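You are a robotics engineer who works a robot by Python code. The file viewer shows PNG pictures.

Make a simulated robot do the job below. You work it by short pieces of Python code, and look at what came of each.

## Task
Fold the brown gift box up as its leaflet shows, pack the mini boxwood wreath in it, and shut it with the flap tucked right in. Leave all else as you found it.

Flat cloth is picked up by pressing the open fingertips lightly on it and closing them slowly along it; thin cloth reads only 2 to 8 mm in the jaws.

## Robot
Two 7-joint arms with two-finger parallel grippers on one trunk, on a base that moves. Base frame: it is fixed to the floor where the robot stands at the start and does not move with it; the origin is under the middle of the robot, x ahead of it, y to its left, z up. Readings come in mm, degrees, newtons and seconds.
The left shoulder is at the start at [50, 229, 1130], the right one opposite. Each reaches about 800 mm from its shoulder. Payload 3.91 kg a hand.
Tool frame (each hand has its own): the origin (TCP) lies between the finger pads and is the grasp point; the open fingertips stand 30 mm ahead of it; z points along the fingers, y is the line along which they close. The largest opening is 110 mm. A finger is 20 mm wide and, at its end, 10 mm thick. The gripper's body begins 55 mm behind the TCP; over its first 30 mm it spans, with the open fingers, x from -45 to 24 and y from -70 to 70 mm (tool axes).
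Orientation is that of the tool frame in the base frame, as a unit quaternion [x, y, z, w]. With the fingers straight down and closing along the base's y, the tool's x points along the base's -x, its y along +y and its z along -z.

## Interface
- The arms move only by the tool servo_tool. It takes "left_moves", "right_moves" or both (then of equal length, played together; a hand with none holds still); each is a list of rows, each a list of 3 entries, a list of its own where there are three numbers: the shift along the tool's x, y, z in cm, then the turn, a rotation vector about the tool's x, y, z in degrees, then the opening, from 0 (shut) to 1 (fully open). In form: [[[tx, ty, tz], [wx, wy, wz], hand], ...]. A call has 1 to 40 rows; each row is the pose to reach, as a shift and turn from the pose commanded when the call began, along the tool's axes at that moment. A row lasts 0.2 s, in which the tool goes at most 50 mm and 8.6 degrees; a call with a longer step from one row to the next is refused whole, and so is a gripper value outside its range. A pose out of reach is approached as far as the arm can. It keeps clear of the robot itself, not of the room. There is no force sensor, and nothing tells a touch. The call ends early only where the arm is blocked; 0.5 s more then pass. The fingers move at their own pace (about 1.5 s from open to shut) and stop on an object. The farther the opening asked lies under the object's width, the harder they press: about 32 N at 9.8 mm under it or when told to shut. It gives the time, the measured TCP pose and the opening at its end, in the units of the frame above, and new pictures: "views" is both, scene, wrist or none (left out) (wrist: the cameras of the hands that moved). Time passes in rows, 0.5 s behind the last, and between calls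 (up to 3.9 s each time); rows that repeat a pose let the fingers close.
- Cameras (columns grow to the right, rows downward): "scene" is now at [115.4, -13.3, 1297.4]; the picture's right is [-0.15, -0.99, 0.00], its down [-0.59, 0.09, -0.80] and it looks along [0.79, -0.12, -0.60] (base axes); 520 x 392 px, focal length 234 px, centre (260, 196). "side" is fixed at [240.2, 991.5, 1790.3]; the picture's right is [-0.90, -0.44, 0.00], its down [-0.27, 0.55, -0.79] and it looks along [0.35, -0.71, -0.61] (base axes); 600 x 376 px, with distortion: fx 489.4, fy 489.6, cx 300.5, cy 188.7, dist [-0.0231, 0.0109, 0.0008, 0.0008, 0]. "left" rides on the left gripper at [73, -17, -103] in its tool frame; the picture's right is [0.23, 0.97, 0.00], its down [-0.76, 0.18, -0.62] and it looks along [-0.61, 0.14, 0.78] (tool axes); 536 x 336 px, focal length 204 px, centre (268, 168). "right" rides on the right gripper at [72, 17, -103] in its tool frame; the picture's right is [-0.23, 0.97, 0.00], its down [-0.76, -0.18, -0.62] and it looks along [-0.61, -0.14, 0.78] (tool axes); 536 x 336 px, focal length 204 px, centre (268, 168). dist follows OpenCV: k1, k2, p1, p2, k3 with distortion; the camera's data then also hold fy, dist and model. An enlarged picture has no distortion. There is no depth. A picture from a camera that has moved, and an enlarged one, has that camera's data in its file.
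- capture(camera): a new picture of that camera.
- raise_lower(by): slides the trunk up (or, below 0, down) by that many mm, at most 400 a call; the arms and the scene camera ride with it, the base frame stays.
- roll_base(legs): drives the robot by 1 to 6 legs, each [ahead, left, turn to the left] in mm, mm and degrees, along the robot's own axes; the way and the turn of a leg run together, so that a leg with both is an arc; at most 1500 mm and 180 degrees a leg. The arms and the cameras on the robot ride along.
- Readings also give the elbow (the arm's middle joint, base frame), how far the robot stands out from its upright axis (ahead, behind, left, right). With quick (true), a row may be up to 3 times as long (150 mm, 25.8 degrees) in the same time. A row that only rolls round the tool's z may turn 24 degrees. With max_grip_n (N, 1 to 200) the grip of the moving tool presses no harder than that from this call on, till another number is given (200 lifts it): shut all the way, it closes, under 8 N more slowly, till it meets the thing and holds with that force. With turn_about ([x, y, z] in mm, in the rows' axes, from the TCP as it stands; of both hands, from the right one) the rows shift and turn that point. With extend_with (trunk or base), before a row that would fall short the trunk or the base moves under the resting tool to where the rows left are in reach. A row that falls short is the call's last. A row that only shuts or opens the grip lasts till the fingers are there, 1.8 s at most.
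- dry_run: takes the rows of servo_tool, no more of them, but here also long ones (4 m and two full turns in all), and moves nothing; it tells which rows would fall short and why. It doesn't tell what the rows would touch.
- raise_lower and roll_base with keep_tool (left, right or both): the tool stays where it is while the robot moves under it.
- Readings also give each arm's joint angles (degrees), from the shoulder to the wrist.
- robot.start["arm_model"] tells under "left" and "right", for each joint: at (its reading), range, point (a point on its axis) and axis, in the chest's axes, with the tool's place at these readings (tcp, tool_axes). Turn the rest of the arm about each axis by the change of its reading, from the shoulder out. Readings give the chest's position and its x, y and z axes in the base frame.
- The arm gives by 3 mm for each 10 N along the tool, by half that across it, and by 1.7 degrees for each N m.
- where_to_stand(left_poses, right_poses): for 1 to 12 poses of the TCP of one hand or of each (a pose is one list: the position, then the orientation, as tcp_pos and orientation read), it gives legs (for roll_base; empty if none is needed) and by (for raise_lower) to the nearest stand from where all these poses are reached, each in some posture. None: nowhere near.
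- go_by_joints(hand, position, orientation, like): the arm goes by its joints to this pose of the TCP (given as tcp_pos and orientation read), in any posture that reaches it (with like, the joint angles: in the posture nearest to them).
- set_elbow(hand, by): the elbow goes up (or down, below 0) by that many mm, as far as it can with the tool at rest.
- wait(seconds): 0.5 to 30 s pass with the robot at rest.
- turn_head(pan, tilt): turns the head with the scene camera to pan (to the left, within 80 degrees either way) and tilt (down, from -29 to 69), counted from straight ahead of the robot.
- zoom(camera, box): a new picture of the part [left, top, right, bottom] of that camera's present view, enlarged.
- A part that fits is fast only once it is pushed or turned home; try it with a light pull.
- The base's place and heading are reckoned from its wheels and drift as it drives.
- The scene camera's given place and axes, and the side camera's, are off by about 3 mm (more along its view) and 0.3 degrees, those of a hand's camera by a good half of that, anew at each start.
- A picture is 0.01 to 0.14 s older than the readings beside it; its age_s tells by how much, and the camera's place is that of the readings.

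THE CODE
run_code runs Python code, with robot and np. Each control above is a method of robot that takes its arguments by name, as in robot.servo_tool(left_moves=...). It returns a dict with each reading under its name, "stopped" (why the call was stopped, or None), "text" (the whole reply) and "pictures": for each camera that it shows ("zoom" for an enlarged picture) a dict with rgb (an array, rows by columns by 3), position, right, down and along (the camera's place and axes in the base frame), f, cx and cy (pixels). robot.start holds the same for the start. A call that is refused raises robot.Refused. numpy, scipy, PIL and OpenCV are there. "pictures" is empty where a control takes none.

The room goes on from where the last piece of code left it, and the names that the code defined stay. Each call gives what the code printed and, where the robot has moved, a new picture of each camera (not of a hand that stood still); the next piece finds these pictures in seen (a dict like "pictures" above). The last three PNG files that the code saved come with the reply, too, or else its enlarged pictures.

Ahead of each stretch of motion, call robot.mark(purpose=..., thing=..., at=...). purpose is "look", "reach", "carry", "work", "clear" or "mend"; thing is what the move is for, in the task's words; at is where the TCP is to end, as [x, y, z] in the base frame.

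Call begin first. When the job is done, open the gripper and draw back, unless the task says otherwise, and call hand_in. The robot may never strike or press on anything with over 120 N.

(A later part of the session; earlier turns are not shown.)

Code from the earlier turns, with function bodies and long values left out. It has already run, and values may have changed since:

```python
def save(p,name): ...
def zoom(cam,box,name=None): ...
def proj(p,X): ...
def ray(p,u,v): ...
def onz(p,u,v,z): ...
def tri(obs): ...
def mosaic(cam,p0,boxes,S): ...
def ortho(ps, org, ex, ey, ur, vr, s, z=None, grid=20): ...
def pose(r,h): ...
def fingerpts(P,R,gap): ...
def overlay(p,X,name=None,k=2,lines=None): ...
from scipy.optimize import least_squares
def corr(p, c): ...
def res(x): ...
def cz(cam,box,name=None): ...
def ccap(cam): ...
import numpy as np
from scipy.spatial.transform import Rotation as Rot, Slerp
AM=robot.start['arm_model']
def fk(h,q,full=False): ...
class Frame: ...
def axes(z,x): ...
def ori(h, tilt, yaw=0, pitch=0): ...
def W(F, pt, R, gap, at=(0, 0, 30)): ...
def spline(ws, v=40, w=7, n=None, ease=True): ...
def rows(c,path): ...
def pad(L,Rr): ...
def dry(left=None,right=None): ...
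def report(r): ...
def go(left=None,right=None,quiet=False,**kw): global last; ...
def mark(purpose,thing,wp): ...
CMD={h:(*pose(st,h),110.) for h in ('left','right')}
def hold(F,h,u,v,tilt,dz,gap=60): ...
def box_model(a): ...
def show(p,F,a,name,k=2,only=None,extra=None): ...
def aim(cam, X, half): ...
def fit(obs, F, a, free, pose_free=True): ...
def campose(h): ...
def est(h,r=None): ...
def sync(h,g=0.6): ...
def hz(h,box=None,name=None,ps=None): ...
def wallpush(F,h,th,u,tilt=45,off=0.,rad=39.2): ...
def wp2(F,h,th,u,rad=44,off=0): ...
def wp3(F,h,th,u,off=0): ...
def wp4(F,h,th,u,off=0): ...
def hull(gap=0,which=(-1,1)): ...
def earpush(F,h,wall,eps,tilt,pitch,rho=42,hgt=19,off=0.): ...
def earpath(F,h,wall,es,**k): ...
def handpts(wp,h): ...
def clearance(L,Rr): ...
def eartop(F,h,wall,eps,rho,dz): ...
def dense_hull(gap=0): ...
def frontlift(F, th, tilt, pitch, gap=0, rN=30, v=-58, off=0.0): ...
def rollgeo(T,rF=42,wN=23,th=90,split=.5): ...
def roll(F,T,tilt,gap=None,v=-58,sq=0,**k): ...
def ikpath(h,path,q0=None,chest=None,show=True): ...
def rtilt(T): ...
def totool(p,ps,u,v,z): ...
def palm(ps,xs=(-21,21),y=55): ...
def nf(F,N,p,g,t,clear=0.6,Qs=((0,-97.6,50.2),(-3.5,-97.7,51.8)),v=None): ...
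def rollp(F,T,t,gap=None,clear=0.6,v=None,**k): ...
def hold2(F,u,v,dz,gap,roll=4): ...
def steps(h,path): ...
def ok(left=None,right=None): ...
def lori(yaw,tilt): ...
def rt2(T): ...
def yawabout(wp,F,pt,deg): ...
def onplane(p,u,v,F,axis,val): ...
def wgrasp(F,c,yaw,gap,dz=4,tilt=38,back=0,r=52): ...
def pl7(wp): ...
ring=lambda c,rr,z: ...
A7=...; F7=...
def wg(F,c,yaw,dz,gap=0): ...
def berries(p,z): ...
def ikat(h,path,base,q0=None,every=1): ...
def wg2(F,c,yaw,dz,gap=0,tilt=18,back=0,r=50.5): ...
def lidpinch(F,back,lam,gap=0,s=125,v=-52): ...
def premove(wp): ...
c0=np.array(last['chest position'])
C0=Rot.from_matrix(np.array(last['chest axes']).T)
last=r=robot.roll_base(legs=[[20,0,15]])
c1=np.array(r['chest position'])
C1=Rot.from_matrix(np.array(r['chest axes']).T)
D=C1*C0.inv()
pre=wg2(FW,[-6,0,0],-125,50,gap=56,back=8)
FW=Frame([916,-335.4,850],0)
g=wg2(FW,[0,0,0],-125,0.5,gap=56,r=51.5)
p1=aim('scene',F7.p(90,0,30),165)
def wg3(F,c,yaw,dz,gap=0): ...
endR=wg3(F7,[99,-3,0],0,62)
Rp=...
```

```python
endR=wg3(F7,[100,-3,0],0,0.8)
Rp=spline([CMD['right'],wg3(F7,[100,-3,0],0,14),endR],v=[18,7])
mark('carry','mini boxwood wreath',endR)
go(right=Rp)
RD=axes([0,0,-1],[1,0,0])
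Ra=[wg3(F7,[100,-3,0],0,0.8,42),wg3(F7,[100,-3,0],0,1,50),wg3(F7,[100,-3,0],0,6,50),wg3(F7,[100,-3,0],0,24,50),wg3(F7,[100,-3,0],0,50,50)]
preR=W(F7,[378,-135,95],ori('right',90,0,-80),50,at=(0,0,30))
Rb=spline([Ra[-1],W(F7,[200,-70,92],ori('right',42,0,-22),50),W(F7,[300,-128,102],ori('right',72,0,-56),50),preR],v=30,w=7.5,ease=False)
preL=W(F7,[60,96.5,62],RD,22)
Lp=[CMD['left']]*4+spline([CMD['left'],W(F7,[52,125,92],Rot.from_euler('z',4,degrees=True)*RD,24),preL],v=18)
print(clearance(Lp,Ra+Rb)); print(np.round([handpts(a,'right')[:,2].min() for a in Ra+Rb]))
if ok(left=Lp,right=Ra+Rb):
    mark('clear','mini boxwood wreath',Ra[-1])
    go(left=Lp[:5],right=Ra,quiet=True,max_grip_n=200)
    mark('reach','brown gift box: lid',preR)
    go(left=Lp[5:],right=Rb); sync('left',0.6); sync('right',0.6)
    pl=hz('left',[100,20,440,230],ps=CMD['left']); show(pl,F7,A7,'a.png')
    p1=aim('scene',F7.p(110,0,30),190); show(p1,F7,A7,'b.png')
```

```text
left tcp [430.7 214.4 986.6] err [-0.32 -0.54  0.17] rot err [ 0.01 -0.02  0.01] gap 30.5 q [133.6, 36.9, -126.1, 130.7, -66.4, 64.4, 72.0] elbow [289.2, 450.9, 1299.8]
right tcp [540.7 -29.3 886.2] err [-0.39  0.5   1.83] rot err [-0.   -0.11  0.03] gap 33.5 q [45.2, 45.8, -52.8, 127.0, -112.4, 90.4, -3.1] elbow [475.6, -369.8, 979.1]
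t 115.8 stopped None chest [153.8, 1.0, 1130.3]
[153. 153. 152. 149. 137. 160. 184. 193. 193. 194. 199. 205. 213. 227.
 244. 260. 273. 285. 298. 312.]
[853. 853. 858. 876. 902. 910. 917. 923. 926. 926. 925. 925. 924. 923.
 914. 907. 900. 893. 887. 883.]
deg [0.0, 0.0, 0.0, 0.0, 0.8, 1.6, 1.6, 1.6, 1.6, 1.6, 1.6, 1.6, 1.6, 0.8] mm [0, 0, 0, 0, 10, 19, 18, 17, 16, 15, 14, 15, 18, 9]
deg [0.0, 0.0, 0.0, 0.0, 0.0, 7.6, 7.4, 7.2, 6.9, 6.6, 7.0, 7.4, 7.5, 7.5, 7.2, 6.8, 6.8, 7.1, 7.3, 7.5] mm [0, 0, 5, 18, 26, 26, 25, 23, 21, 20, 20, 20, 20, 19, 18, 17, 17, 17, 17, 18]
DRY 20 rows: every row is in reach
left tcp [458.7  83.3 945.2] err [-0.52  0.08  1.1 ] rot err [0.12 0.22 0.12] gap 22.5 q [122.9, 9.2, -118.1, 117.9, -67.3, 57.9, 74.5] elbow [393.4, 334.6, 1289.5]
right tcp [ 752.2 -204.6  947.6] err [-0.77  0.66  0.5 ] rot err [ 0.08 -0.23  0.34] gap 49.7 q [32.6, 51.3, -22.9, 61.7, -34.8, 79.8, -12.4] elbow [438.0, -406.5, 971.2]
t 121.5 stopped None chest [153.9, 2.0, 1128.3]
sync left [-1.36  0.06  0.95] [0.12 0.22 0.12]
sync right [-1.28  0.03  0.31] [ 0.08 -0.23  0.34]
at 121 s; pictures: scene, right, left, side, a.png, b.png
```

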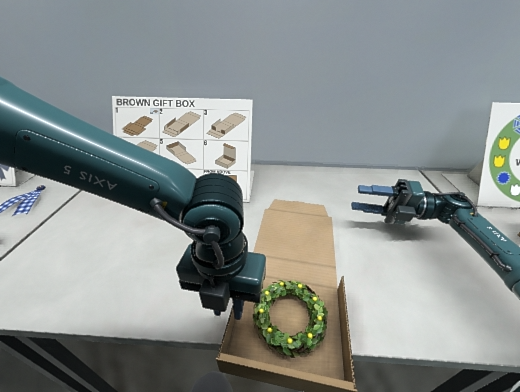

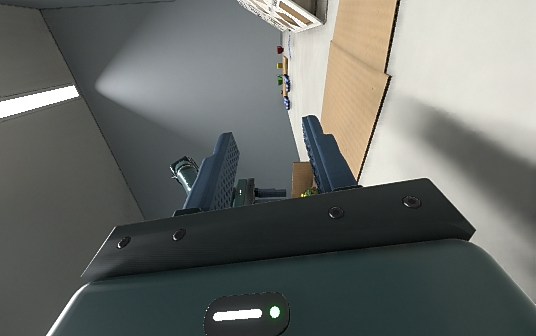

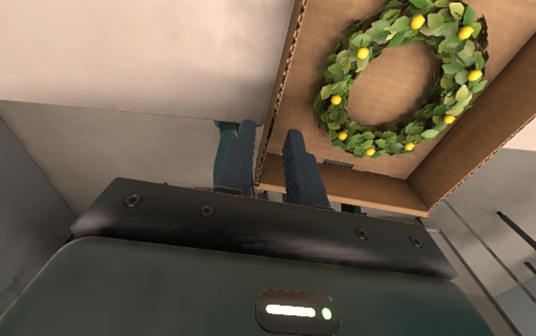

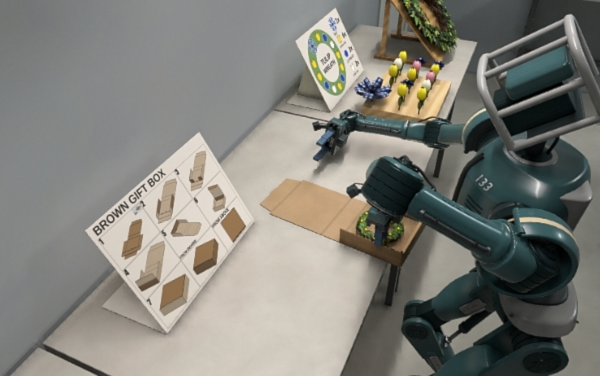

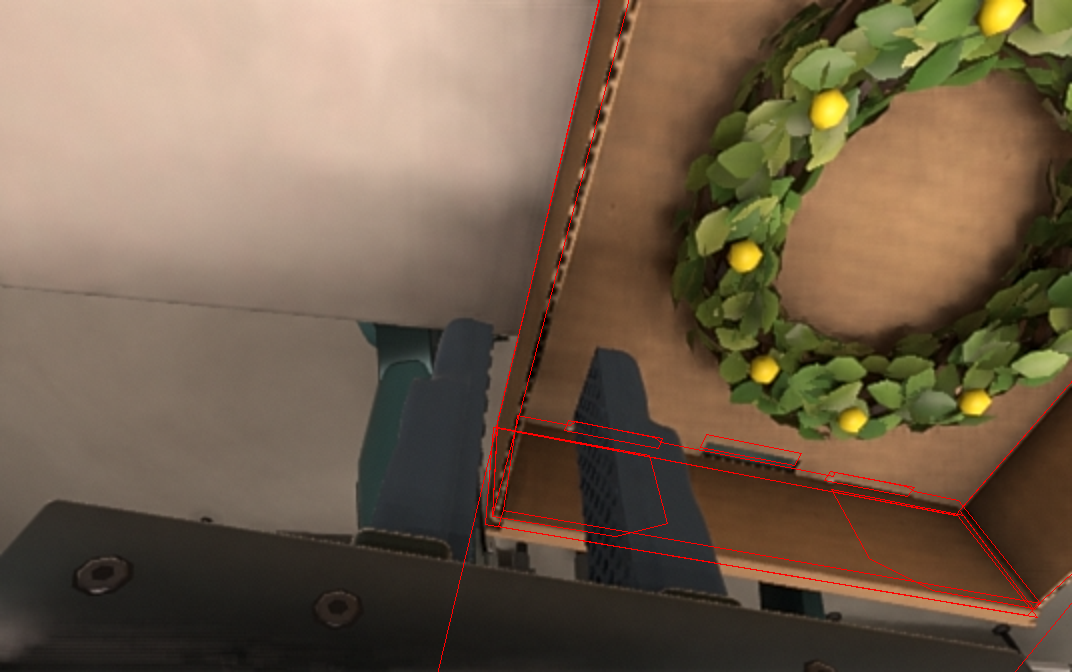

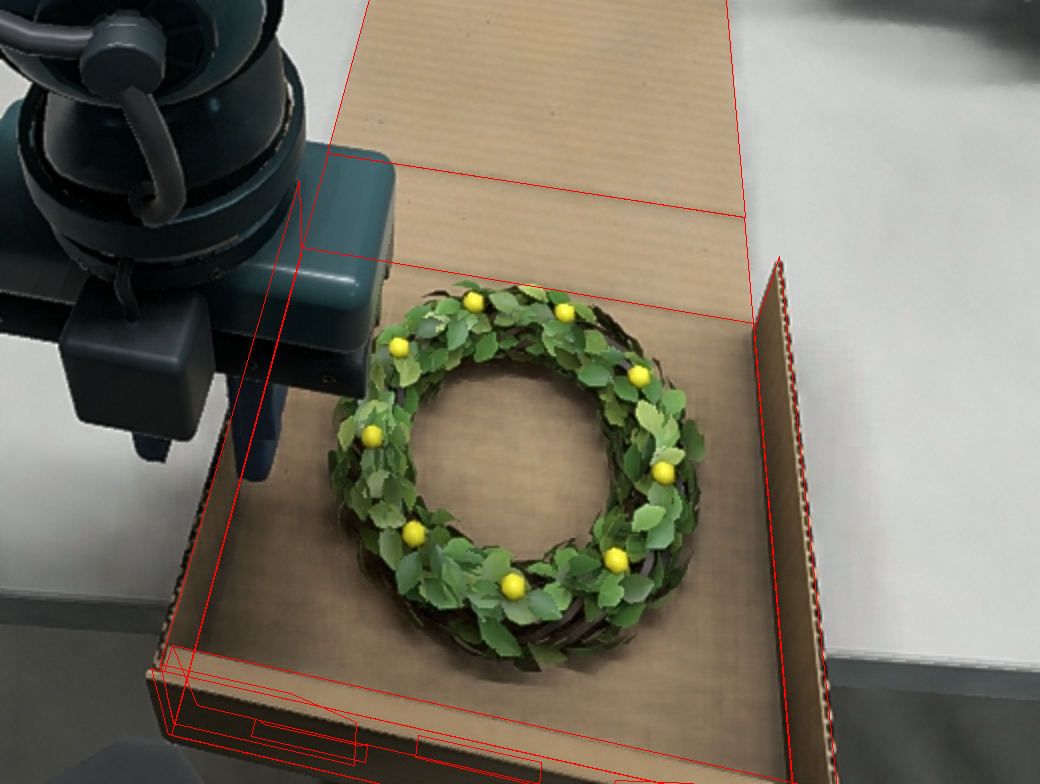

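```python
ps=ccap('scene'); pd=ccap('side')
show(ps,F7,A7,'a.png'); show(pd,F7,A7,'b.png')
M=box_model(A7) if True else None
for k,v in M.items(): print(k,np.round(v,1).tolist())
```

```text
base [[-2.5, -96.5, -1.0], [-2.5, 96.5, -1.0], [181.0, 96.5, -1.0], [181.0, -96.5, -1.0], [-2.5, -96.5, -1.0]]
wallL [[0.0, 96.5, -1.0], [0.0, 95.9, 50.2], [177.5, 95.9, 50.2], [177.5, 96.5, -1.0], [0.0, 96.5, -1.0]]
earL [[0.0, 96.5, 2.2], [-0.0, 37.8, 1.5], [-0.0, 37.4, 39.1], [-0.0, 56.6, 49.8], [0.0, 95.9, 50.2], [0.0, 96.5, 2.2]]
slotL [[2.0, 34.8, -1.0], [6.7, 34.8, -1.0], [6.7, 71.5, -1.0], [2.0, 71.5, -1.0], [2.0, 34.8, -1.0]]
wallR [[0.0, -96.5, -1.0], [0.0, -95.8, 50.2], [177.5, -95.8, 50.2], [177.5, -96.5, -1.0], [0.0, -96.5, -1.0]]
earR [[0.0, -96.5, 2.2], [-0.0, -37.8, 1.4], [-0.0, -37.3, 39.0], [-0.0, -56.5, 49.7], [0.0, -95.8, 50.2], [0.0, -96.5, 2.2]]
slotR [[2.0, -34.8, -1.0], [6.7, -34.8, -1.0], [6.7, -71.5, -1.0], [2.0, -71.5, -1.0], [2.0, -34.8, -1.0]]
slotM [[6.3, -19.4, -1.0], [12.4, -19.4, -1.0], [12.4, 19.4, -1.0], [6.3, 19.4, -1.0], [6.3, -19.4, -1.0]]
front [[-2.5, -97.7, -1.0], [-2.1, -97.7, 51.8], [-2.1, 97.7, 51.8], [-2.5, 97.7, -1.0], [-2.5, -97.7, -1.0]]
bridge [[-2.1, -93.7, 51.8], [4.8, -93.5, 52.0], [4.8, 93.5, 52.0], [-2.1, 93.7, 51.8], [-2.1, -93.7, 51.8]]
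inner [[4.8, -93.5, 52.0], [6.2, -90.6, 1.2], [6.2, -70.5, 1.2], [6.3, -68.5, -1.8], [6.3, -37.5, -1.8], [6.2, -35.5, 1.2], [6.2, 35.5, 1.2], [6.3, 37.5, -1.8], [6.3, 68.5, -1.8], [6.2, 70.5, 1.2], [6.2, 90.6, 1.2], [4.8, 93.5, 52.0], [4.8, -93.5, 52.0]]
back [[181.0, -96.5, -1.0], [234.3, -96.5, -1.0], [234.3, 96.5, -1.0], [181.0, 96.5, -1.0], [181.0, -96.5, -1.0]]
lid [[234.3, -96.8, -1.0], [408.0, -96.8, -1.0], [408.0, 96.8, -1.0], [234.3, 96.8, -1.0], [234.3, -96.8, -1.0]]
flap [[408.0, -87.0, -1.0], [459.0, -76.0, -1.0], [459.0, -17.5, -1.0], [462.0, -15.5, -1.0], [462.0, 15.5, -1.0], [459.0, 17.5, -1.0], [459.0, 76.0, -1.0], [408.0, 87.0, -1.0], [408.0, -87.0, -1.0]]
at 121 s; pictures: a.png, b.png
```

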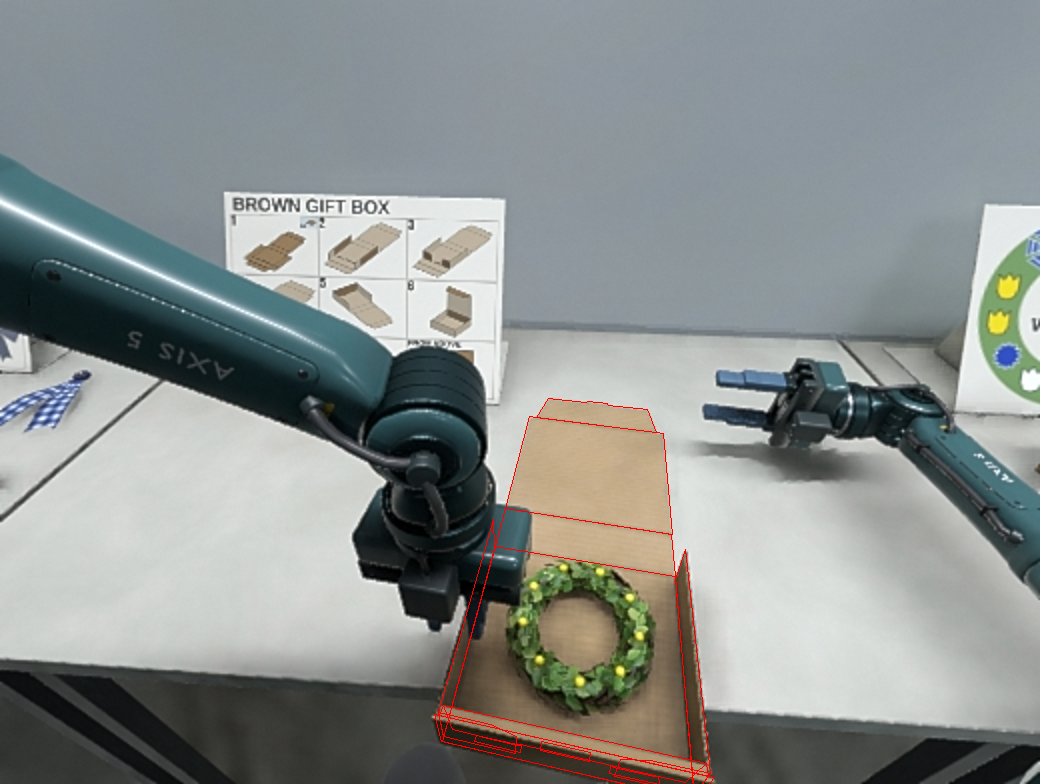

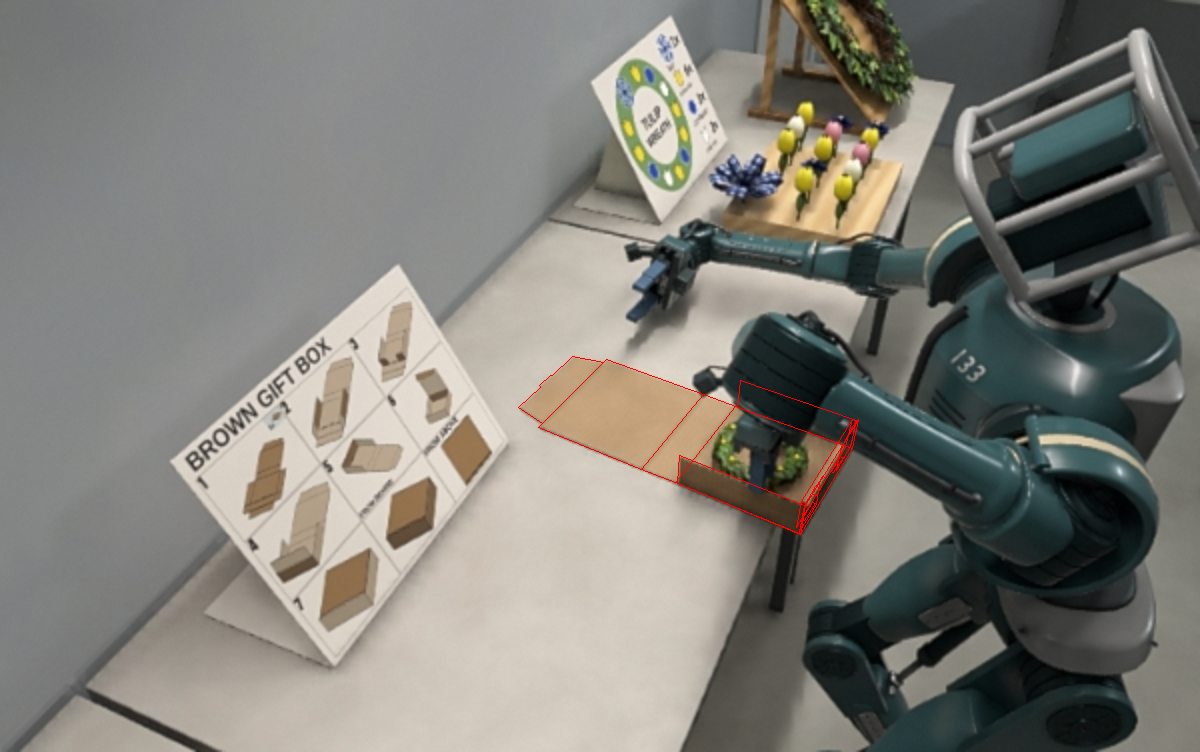

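```python
print(F7.__dict__.keys(), type(F7.R), F7.p(0,0,0), F7.p(100,0,0))
class Fr3:
    def __init__(s,O,R): s.O=np.array(O,float); s.R=R
    def p(s,u,v=None,w=0):
        X=np.array(u,float) if v is None else np.array([u,v,w],float)
        return s.O+s.R.apply(X)
    def inv(s,X): return s.R.inv().apply(np.array(X,float)-s.O)
try:
    print(F7.p(np.array([[0,0,0],[1,2,3.]])))
except Exception as e: print('ERR',e)
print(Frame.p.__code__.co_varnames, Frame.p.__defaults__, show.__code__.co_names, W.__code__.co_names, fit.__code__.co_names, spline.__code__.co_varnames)
print(CMD)
print({k:(v if not isinstance(v,(list,np.ndarray)) else np.round(v,1)) for k,v in last.items() if k not in('pictures','text')})
```

```text
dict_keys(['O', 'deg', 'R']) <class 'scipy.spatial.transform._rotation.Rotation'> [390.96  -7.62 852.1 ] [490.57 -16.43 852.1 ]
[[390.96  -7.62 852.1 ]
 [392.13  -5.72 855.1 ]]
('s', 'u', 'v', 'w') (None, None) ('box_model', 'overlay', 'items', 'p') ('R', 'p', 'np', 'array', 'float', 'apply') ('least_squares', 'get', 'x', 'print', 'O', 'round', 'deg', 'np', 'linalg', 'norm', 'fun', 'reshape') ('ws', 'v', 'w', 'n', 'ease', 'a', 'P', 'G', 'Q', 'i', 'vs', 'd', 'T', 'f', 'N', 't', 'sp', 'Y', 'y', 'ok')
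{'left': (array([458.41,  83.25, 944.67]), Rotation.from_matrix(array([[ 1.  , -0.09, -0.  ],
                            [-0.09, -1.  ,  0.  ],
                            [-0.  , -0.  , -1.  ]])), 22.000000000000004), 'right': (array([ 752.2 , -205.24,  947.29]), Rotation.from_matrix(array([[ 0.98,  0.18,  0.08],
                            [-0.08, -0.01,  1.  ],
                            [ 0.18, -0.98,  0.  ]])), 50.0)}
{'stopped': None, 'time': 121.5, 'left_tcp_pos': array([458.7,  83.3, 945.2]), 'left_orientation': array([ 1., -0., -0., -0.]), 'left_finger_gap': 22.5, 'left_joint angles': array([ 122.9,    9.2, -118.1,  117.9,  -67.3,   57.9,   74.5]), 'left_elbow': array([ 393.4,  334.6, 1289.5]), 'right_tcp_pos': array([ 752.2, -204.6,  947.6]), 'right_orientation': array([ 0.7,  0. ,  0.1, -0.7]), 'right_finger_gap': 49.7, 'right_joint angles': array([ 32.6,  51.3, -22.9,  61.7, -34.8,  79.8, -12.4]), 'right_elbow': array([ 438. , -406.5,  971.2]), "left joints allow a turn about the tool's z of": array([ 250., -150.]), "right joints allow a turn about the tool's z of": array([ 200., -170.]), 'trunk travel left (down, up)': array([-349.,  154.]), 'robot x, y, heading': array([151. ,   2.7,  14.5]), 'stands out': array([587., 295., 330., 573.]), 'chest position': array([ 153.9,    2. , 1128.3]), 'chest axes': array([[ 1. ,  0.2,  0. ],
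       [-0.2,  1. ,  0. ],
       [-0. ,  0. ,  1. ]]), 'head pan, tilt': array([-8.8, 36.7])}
at 121 s; pictures: none, as the robot has not moved
```

```python
def tilted(F,dx=0,dz=0,tilt=0,dy=0,dyaw=0):
    R=Rot.from_euler('z',dyaw,degrees=True)*F.R*Rot.from_euler('y',-tilt,degrees=True)
    return Fr3(F.O+np.array([dx,dy,dz]),R)
Ft=tilted(F7,25,25,13)
F8=Frame(F7.O+np.array([70,0,0]),F7.deg)
print('pinch pt',Ft.p(359.3,-52,-1),'flap tip',Ft.p(462,0,-1), 'flap corner',Ft.p(459,76,-1))
pl=[]
for t in np.linspace(0,1,9):
    Fk=tilted(F7,25+45*t,25*(1-t),13*(1-t))
    pl.append(lidpinch(Fk,88*t,92*t,v=-30))
for b,l in [(75,95),(66,100),(69,112),(66,130),(63,150),(62,162),(68,168),(82,170)]:
    pl.append(lidpinch(F8,b,l,v=-30))
for a in pl: print(np.round(a[0]), 'lowest %.0f'%handpts(a,'right')[:,2].min())
q=ikat('right',pl,(151,2.7,14.5))
print(AM['right']['range'])
```

```text
pinch pt [760.34 -90.26 956.95] flap tip [864.6  -47.28 980.05] flap corner [868.38  28.69 979.38]
[760. -98. 957.] lowest 893
[757. -98. 978.] lowest 912
[750. -96. 996.] lowest 932
[ 738.  -95. 1012.] lowest 950
[ 722.  -93. 1024.] lowest 967
[ 703.  -91. 1033.] lowest 979
[ 681.  -88. 1037.] lowest 985
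[ 658.  -86. 1035.] lowest 987
[ 633.  -83. 1029.] lowest 983
[ 639.  -84. 1027.] lowest 980
[ 636.  -83. 1023.] lowest 973
[ 608.  -81. 1017.] lowest 964
[578. -78. 996.] lowest 937
[552. -76. 961.] lowest 896
[542. -75. 937.] lowest 872
[534. -74. 927.] lowest 862
[521. -73. 926.] lowest 862
0 [ 36.  44. -27.  70. -42.  66.  -9.] err 0.0 elbow [ 454. -369.  953.]
1 [ 36.  44. -25.  73. -43.  65. -16.] err 0.0 elbow [ 453. -374.  957.]
2 [ 35.  46. -24.  77. -44.  64. -22.] err 0.0 elbow [ 450. -380.  959.]
3 [ 34.  47. -22.  82. -44.  62. -29.] err 0.0 elbow [ 444. -388.  960.]
4 [ 31.  49. -20.  88. -45.  60. -36.] err 0.0 elbow [ 435. -396.  960.]
5 [ 28.  50. -17.  94. -46.  58. -43.] err 0.0 elbow [ 423. -406.  959.]
6 [ 23.  52. -14. 100. -46.  55. -51.] err 0.0 elbow [ 409. -415.  958.]
7 [ 18.  53. -11. 105. -46.  53. -60.] err 0.0 elbow [ 393. -424.  955.]
8 [ 12.  53.  -8. 111. -47.  51. -69.] err 0.0 elbow [ 374. -431.  950.]
9 [ 13.  52.  -8. 109. -48.  52. -72.] err 0.0 elbow [ 377. -427.  947.]
10 [ 11.  52.  -7. 110. -49.  52. -78.] err 0.0 elbow [ 373. -426.  943.]
11 [  4.  51.  -3. 116. -50.  50. -89.] err 0.0 elbow [ 351. -431.  937.]
12 [  -4.   48.    1.  120.  -53.   50. -108.] err 0.0 elbow [ 318. -429.  922.]
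13 [ -12.   43.    3.  122.  -57.   52. -133.] err 0.0 elbow [ 283. -419.  904.]
14 [ -15.   40.    3.  121.  -58.   54. -148.] err 0.0 elbow [ 266. -409.  894.]
15 [ -17.   38.    4.  121.  -59.   55. -156.] err 0.0 elbow [ 254. -405.  891.]
16 [ -20.   37.    4.  123.  -60.   54. -158.] err 0.0 elbow [ 242. -406.  892.]
[[-66.0, 170.0], [-23.0, 147.0], [-147.0, 147.0], [2.0, 144.0], [-164.0, 164.0], [-115.0, 115.0], [-172.0, 172.0]]
at 121 s; pictures: none, as the robot has not moved
```

```python
Lp=W(F7,[60,96.2,20],RD,16)
pth=spline([CMD['left'],Lp],v=25)+[(Lp[0],Lp[1],0)]
print(len(pth),ok(left=pth))
mark('reach','left side wall of the gift box',Lp)
r=go(left=pth)
print(r['left_finger_gap'])
```

```text
deg [0.1, 0.1, 0.1, 0.0] mm [14, 14, 14, 0]
DRY 4 rows: every row is in reach
4 True
left tcp [459.6  83.6 901.7] err [ 0.4   0.68 -0.4 ] rot err [ 0.1  -0.35  0.01] gap 2.2 q [118.8, 6.1, -122.8, 117.5, -74.0, 53.0, 78.1] elbow [408.7, 324.3, 1268.6]
right tcp [ 752.1 -204.8  947.6] err [-0.1   0.44  0.31] rot err [-0.06 -0.26  0.13] gap 49.7 q [32.6, 51.4, -22.9, 61.8, -34.8, 79.8, -12.5] elbow [436.4, -405.6, 969.5]
t 122.9 stopped None chest [154.0, 2.0, 1128.3]
2.2
at 123 s; pictures: scene, left, side
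```

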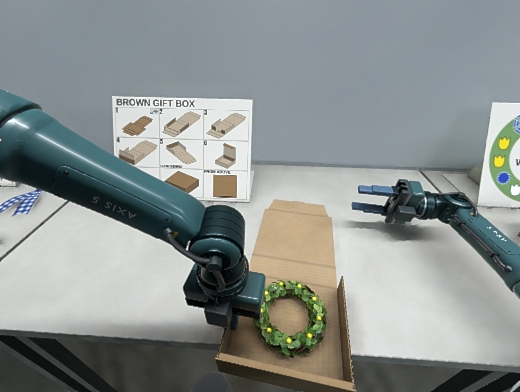

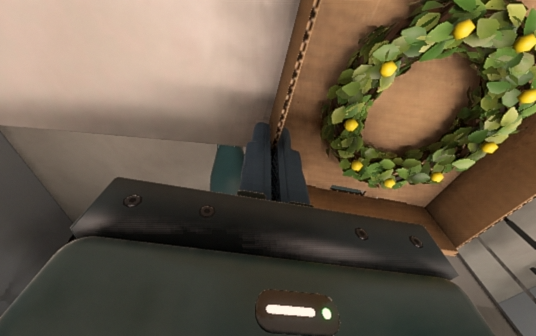

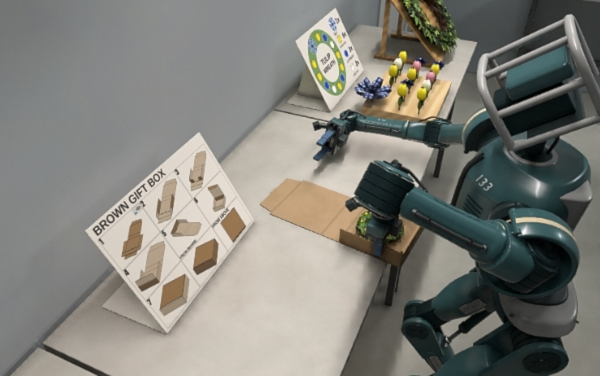

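```python
def Lhold(F,gap=0): return W(F,[60,96.2,20],RD,gap)
def ease(t): return 0.5-0.5*np.cos(np.pi*t)
pth=[Lhold(tilted(F7,25*e**2,25*e,13*e)) for e in ease(np.linspace(0,1,8))[1:]]
print(ok(left=pth))
mark('work','gift box lid (tip the tray to raise it)',pth[-1])
r=go(left=pth)
ps=ccap('scene'); pd=ccap('side')
show(ps,Ft,A7,'a.png'); show(pd,Ft,A7,'b.png')
pr=hz('right'); show(pr,Ft,A7,'c.png')
```

```text
deg [0.6, 1.8, 2.6, 2.9, 2.6, 1.8, 0.6] mm [2, 5, 8, 9, 9, 7, 2]
DRY 7 rows: every row is in reach
True
left tcp [471.9  85.7 939.5] err [0.44 1.65 0.18] rot err [-0.11  0.02 -0.04] gap 2.1 q [127.8, 7.3, -122.6, 124.6, -84.5, 48.6, 89.5] elbow [379.5, 322.3, 1311.5]
right tcp [ 752.2 -204.7  947.5] err [-0.    0.54  0.21] rot err [-0.06 -0.26  0.13] gap 49.7 q [32.5, 51.3, -22.9, 61.6, -34.8, 79.9, -12.6] elbow [435.6, -405.2, 971.4]
t 124.6 stopped None chest [152.8, 2.2, 1129.9]
at 125 s; pictures: scene, left, side, a.png, b.png, c.png
```

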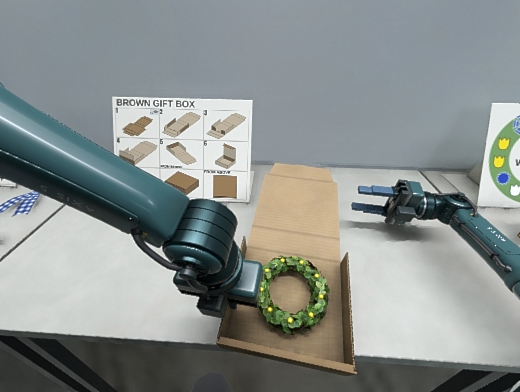

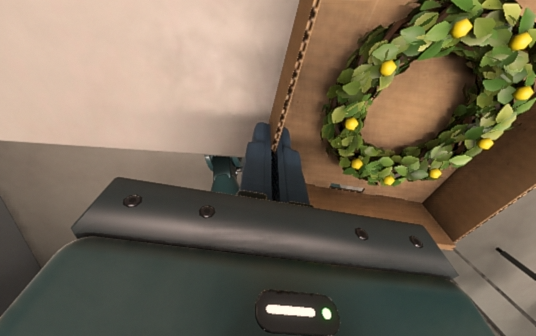

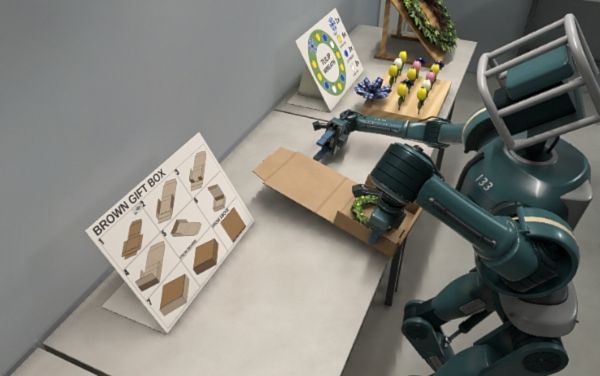

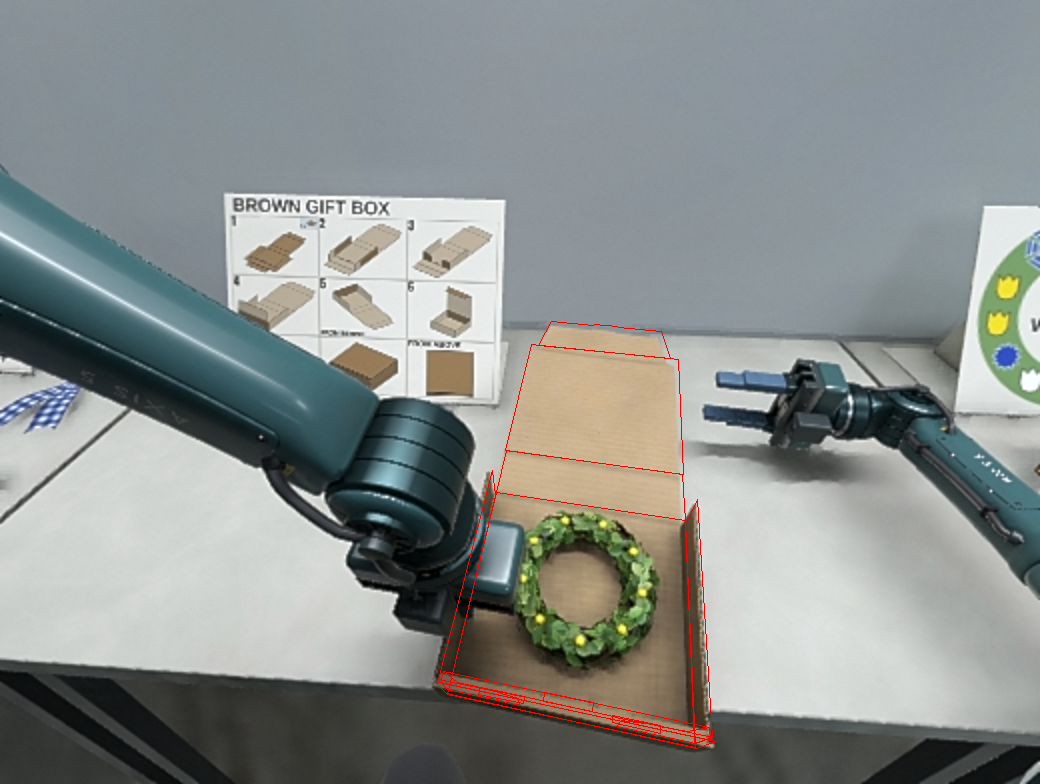

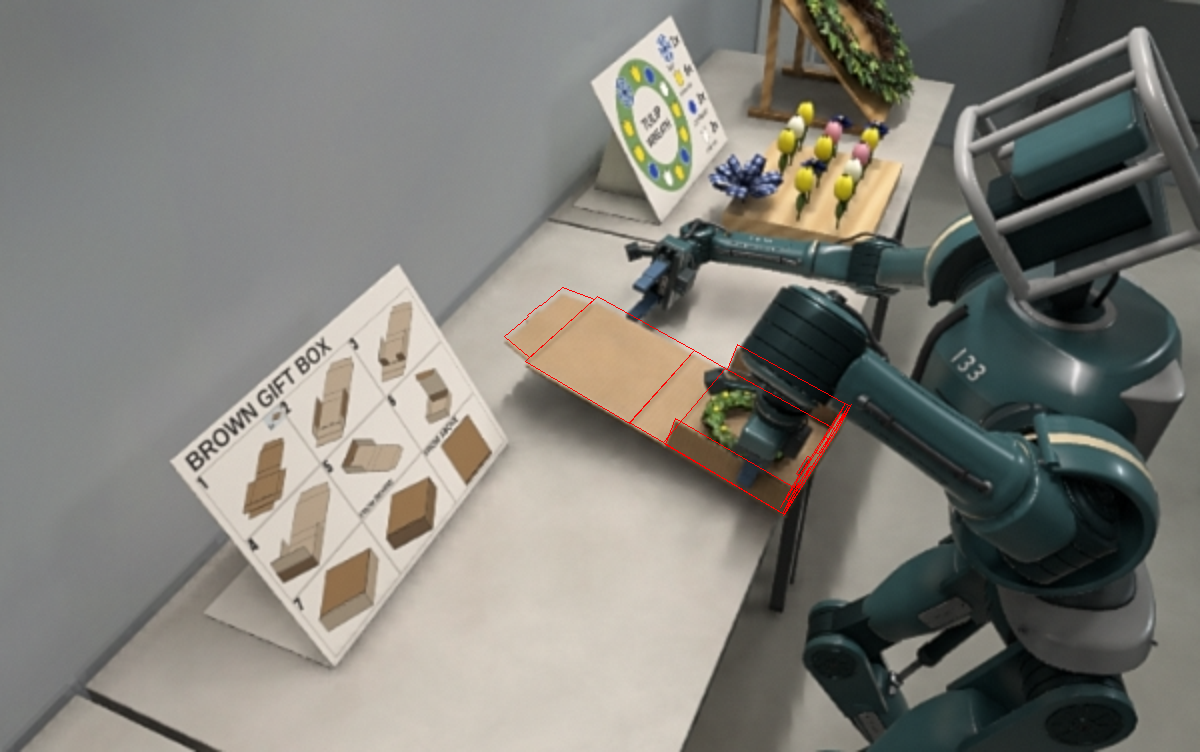

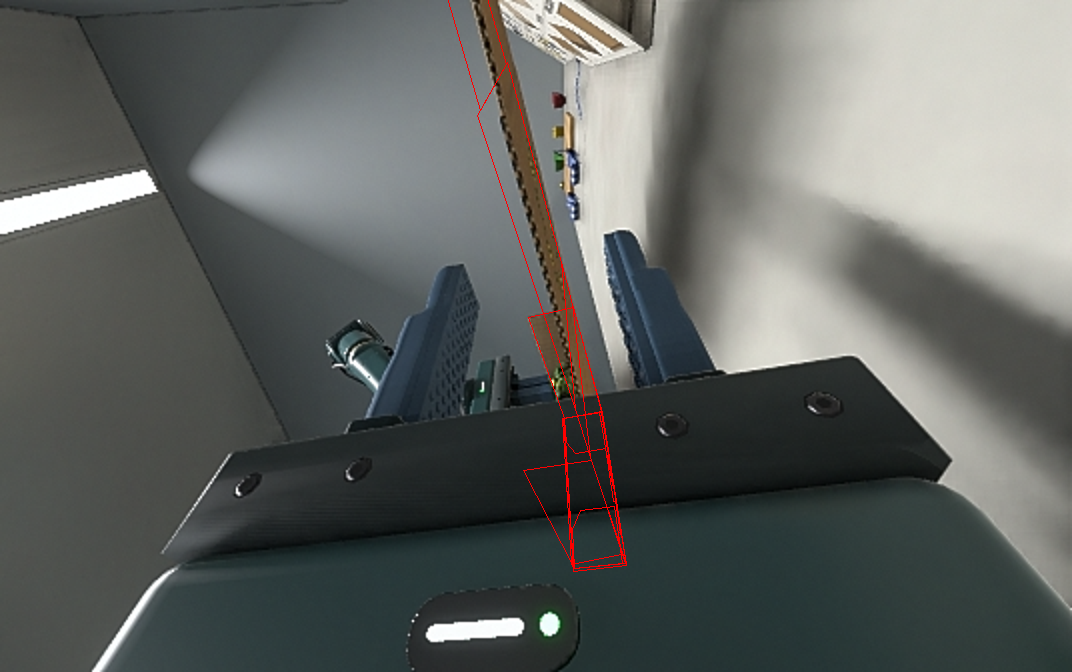

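```python
def onpl(p,u,v,F,axis,val):
    d=np.array(p['along'])+(u-p['cx'])/p['f']*np.array(p['right'])+(v-p['cy'])/p['f']*np.array(p['down'])
    o=F.inv(np.array(p['position'])); dd=F.R.inv().apply(d)
    t=(val-o[axis])/dd[axis]; return o+t*dd
z=hz('right',[200,0,330,200])
print(z['rgb'].shape)
show(z,Ft,A7,'a.png',k=1)
z2=cz('side',[240,130,400,240]); show(z2,Ft,A7,'b.png',k=2)
z3=cz('scene',[220,150,380,290]); show(z3,Ft,A7,'c.png',k=2)
for u,v in [(480,20),(500,110),(527,220),(545,275),(560,330)]:
    print(np.round(onpl(pr,u/2,v/2,Ft,1,-96.8),1))
```

```text
(336, 536, 3)
[434.5 -96.8 -12. ]
[407.3 -96.8  -9.8]
[363.2 -96.8  -7.3]
[334.1 -96.8  -7.8]
[299.3 -96.8  -6.9]
at 125 s; pictures: a.png, b.png, c.png
```

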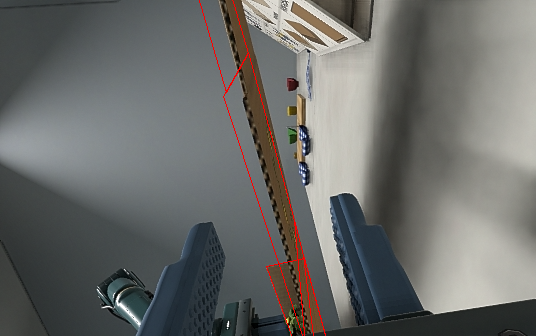

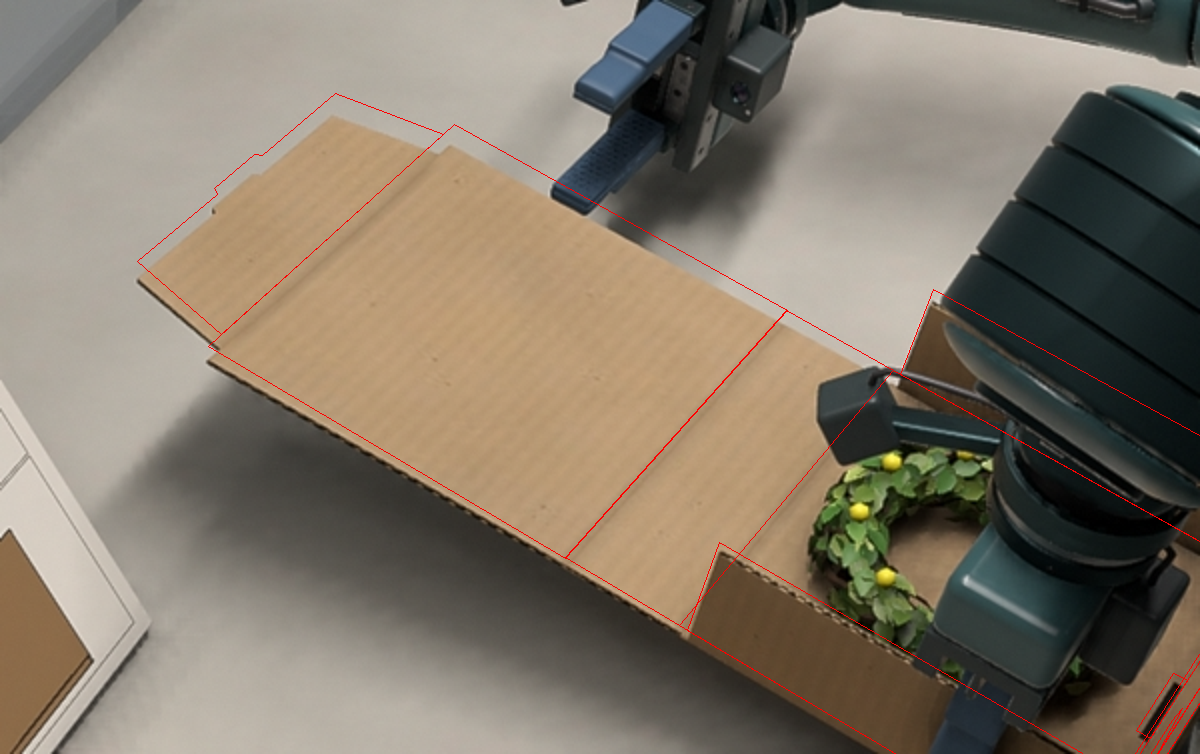

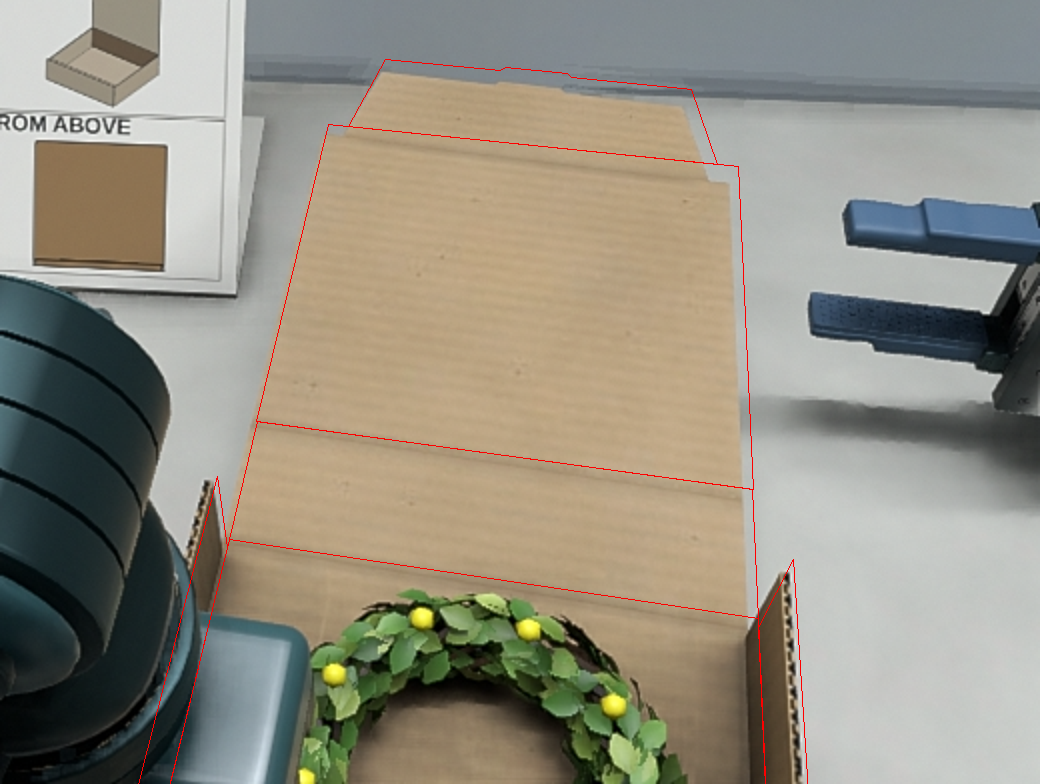

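```python
Rp=W(Ft,[359.3,-30,-5.5],ori('right',90,0,-90),14)
Rm=W(Ft,[359.3,-100,-6.5],ori('right',90,0,-90),36)
pth=spline([CMD['right'],Rm,Rp],v=30)+[(Rp[0],Rp[1],0)]
for a in pth: print(np.round(Ft.inv(a[0]+a[1].apply([0,0,30])),1),round(a[2],1))
print(ok(right=pth))
```

```text
[ 359.2 -123.9   -8.8] 44.8
[359.3 -97.2  -6.4] 35.0
[359.2 -70.4  -5.8] 26.1
[359.2 -43.5  -5.5] 17.8
[359.3 -30.   -5.5] 14.0
[359.3 -30.   -5.5] 0
deg [1.4, 1.5, 0.0, 0.0, 0.0, 0.0] mm [13, 27, 27, 27, 13, 0]
DRY 6 rows: every row is in reach
True
at 125 s; pictures: scene, side
```

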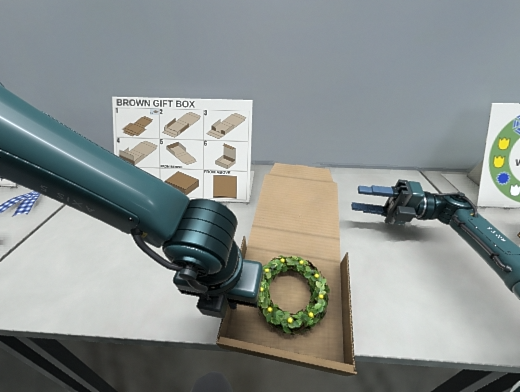

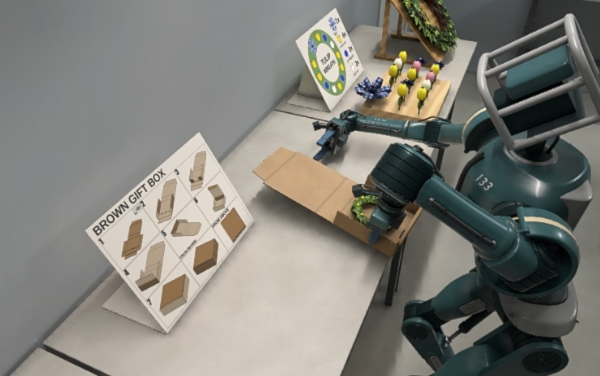

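```python
mark('reach','lid of the gift box',Rp)
r=go(right=pth)
z2=cz('side',[240,130,400,240]); show(z2,Ft,A7,'b.png',k=2)
z3=cz('scene',[220,150,380,290]); show(z3,Ft,A7,'c.png',k=2)
pr=hz('right'); show(pr,Ft,A7,'a.png')
```

```text
left tcp [471.6  83.9 939.2] err [ 0.14 -0.15 -0.12] rot err [-0.34  0.26  0.05] gap 2.1 q [127.6, 7.5, -122.6, 124.3, -84.0, 48.6, 88.9] elbow [385.0, 320.1, 1307.6]
right tcp [762.5 -98.4 953.8] err [ 1.86 -0.08  1.23] rot err [0.25 0.23 0.1 ] gap 2.4 q [36.2, 43.3, -27.7, 69.4, -40.8, 66.3, -10.3] elbow [456.9, -370.1, 952.3]
t 126.7 stopped None chest [152.8, 2.0, 1129.9]
at 127 s; pictures: scene, right, side, b.png, c.png, a.png
```

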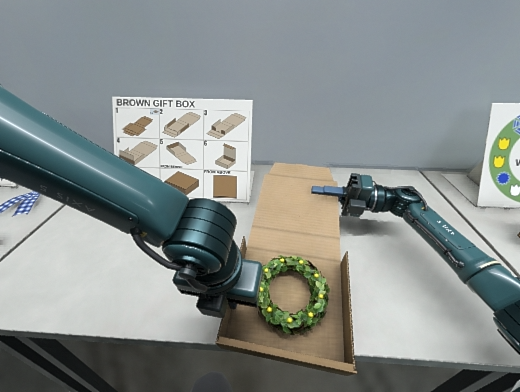

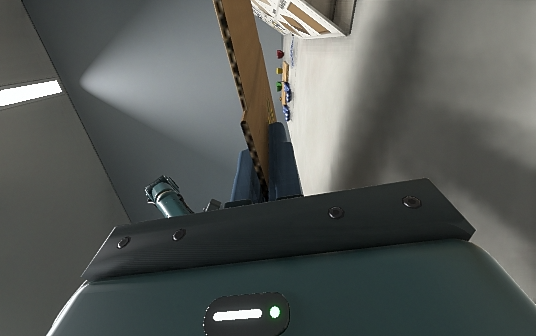

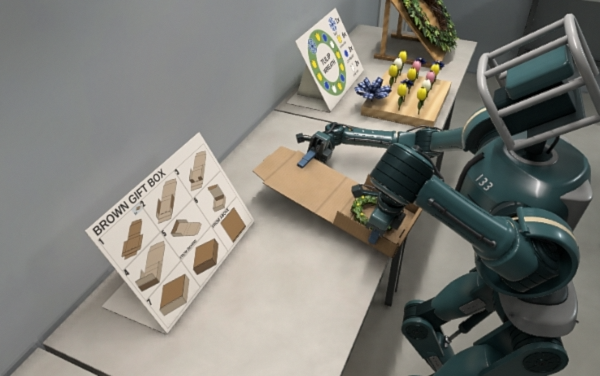

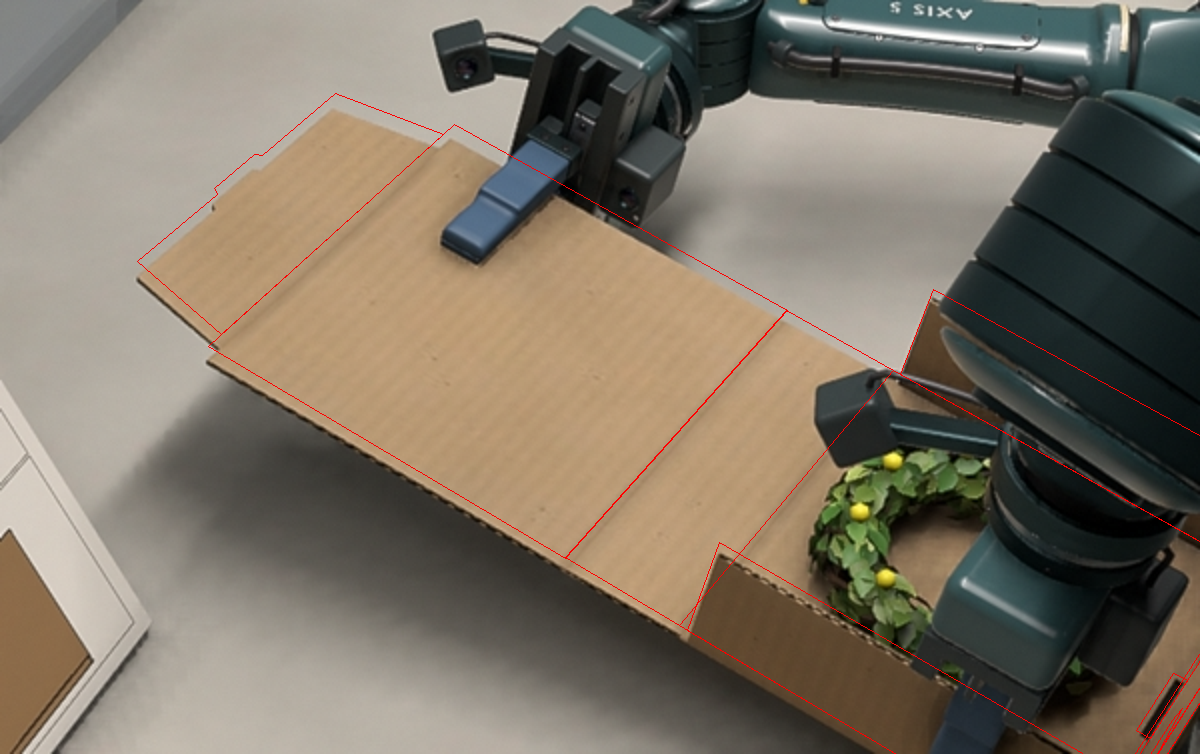

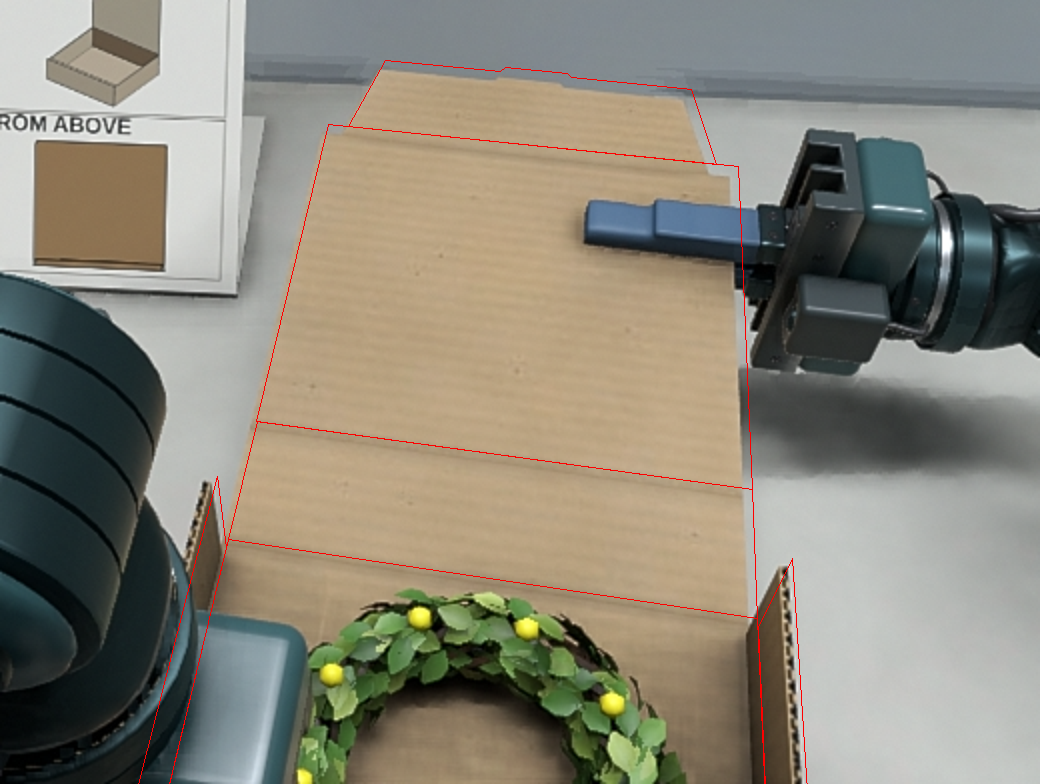

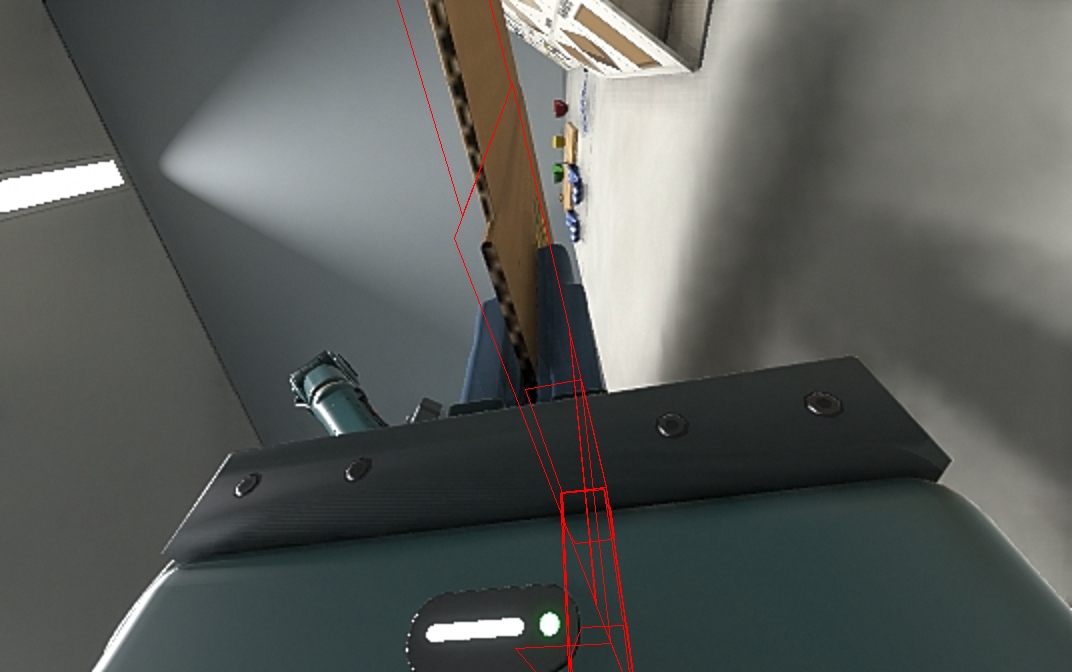

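```python
def intool(h,X): 
    P,R,_=CMD[h]; return R.inv().apply(np.array(X)-P)
cR=tri([(z3,729/2,177/2),(z2,449/2,138/2)]); print(cR)
cL=tri([(z3,327/2,133/2),(z2,208/2,361/2)]); print(cL)
for c in (cR,cL):
    c=c[0] if isinstance(c,tuple) else c
    print(np.round(Ft.inv(c),1),np.round(intool('right',c),1))
c=tri([(z3,729/2,177/2),(z2,449/2,138/2),(pr,487/2,243/2)]); print(c)
c=c[0] if isinstance(c,tuple) else c
print(np.round(Ft.inv(c),1),np.round(intool('right',c),1))
print(np.round(onpl(pr,487/2,243/2,Ft,1,-95),1),np.round(onpl(pr,487/2,243/2,Ft,1,-96.8),1))
```

```text
(array([ 805.2 , -136.49,  961.5 ]), [np.float64(0.3606791580292769), np.float64(0.3606791580290745)])
(array([820.93,  54.61, 962.15]), [np.float64(0.8829597220051105), np.float64(0.882959722004934)])
[407.8 -94.1  -7.5] [ 48.5   2.  -34.1]
[406.8  97.6  -6.6] [ 47.5   1.1 157.6]
(array([ 803.06, -135.66,  962.71]), [np.float64(0.21950925352047962), np.float64(1.6306893308207215), np.float64(1.4725318392359001)])
[406.  -93.5  -5.9] [ 46.7   0.4 -33.5]
[405.  -95.   -5.9] [405.8 -96.8  -6.3]
at 127 s; pictures: none, as the robot has not moved
```

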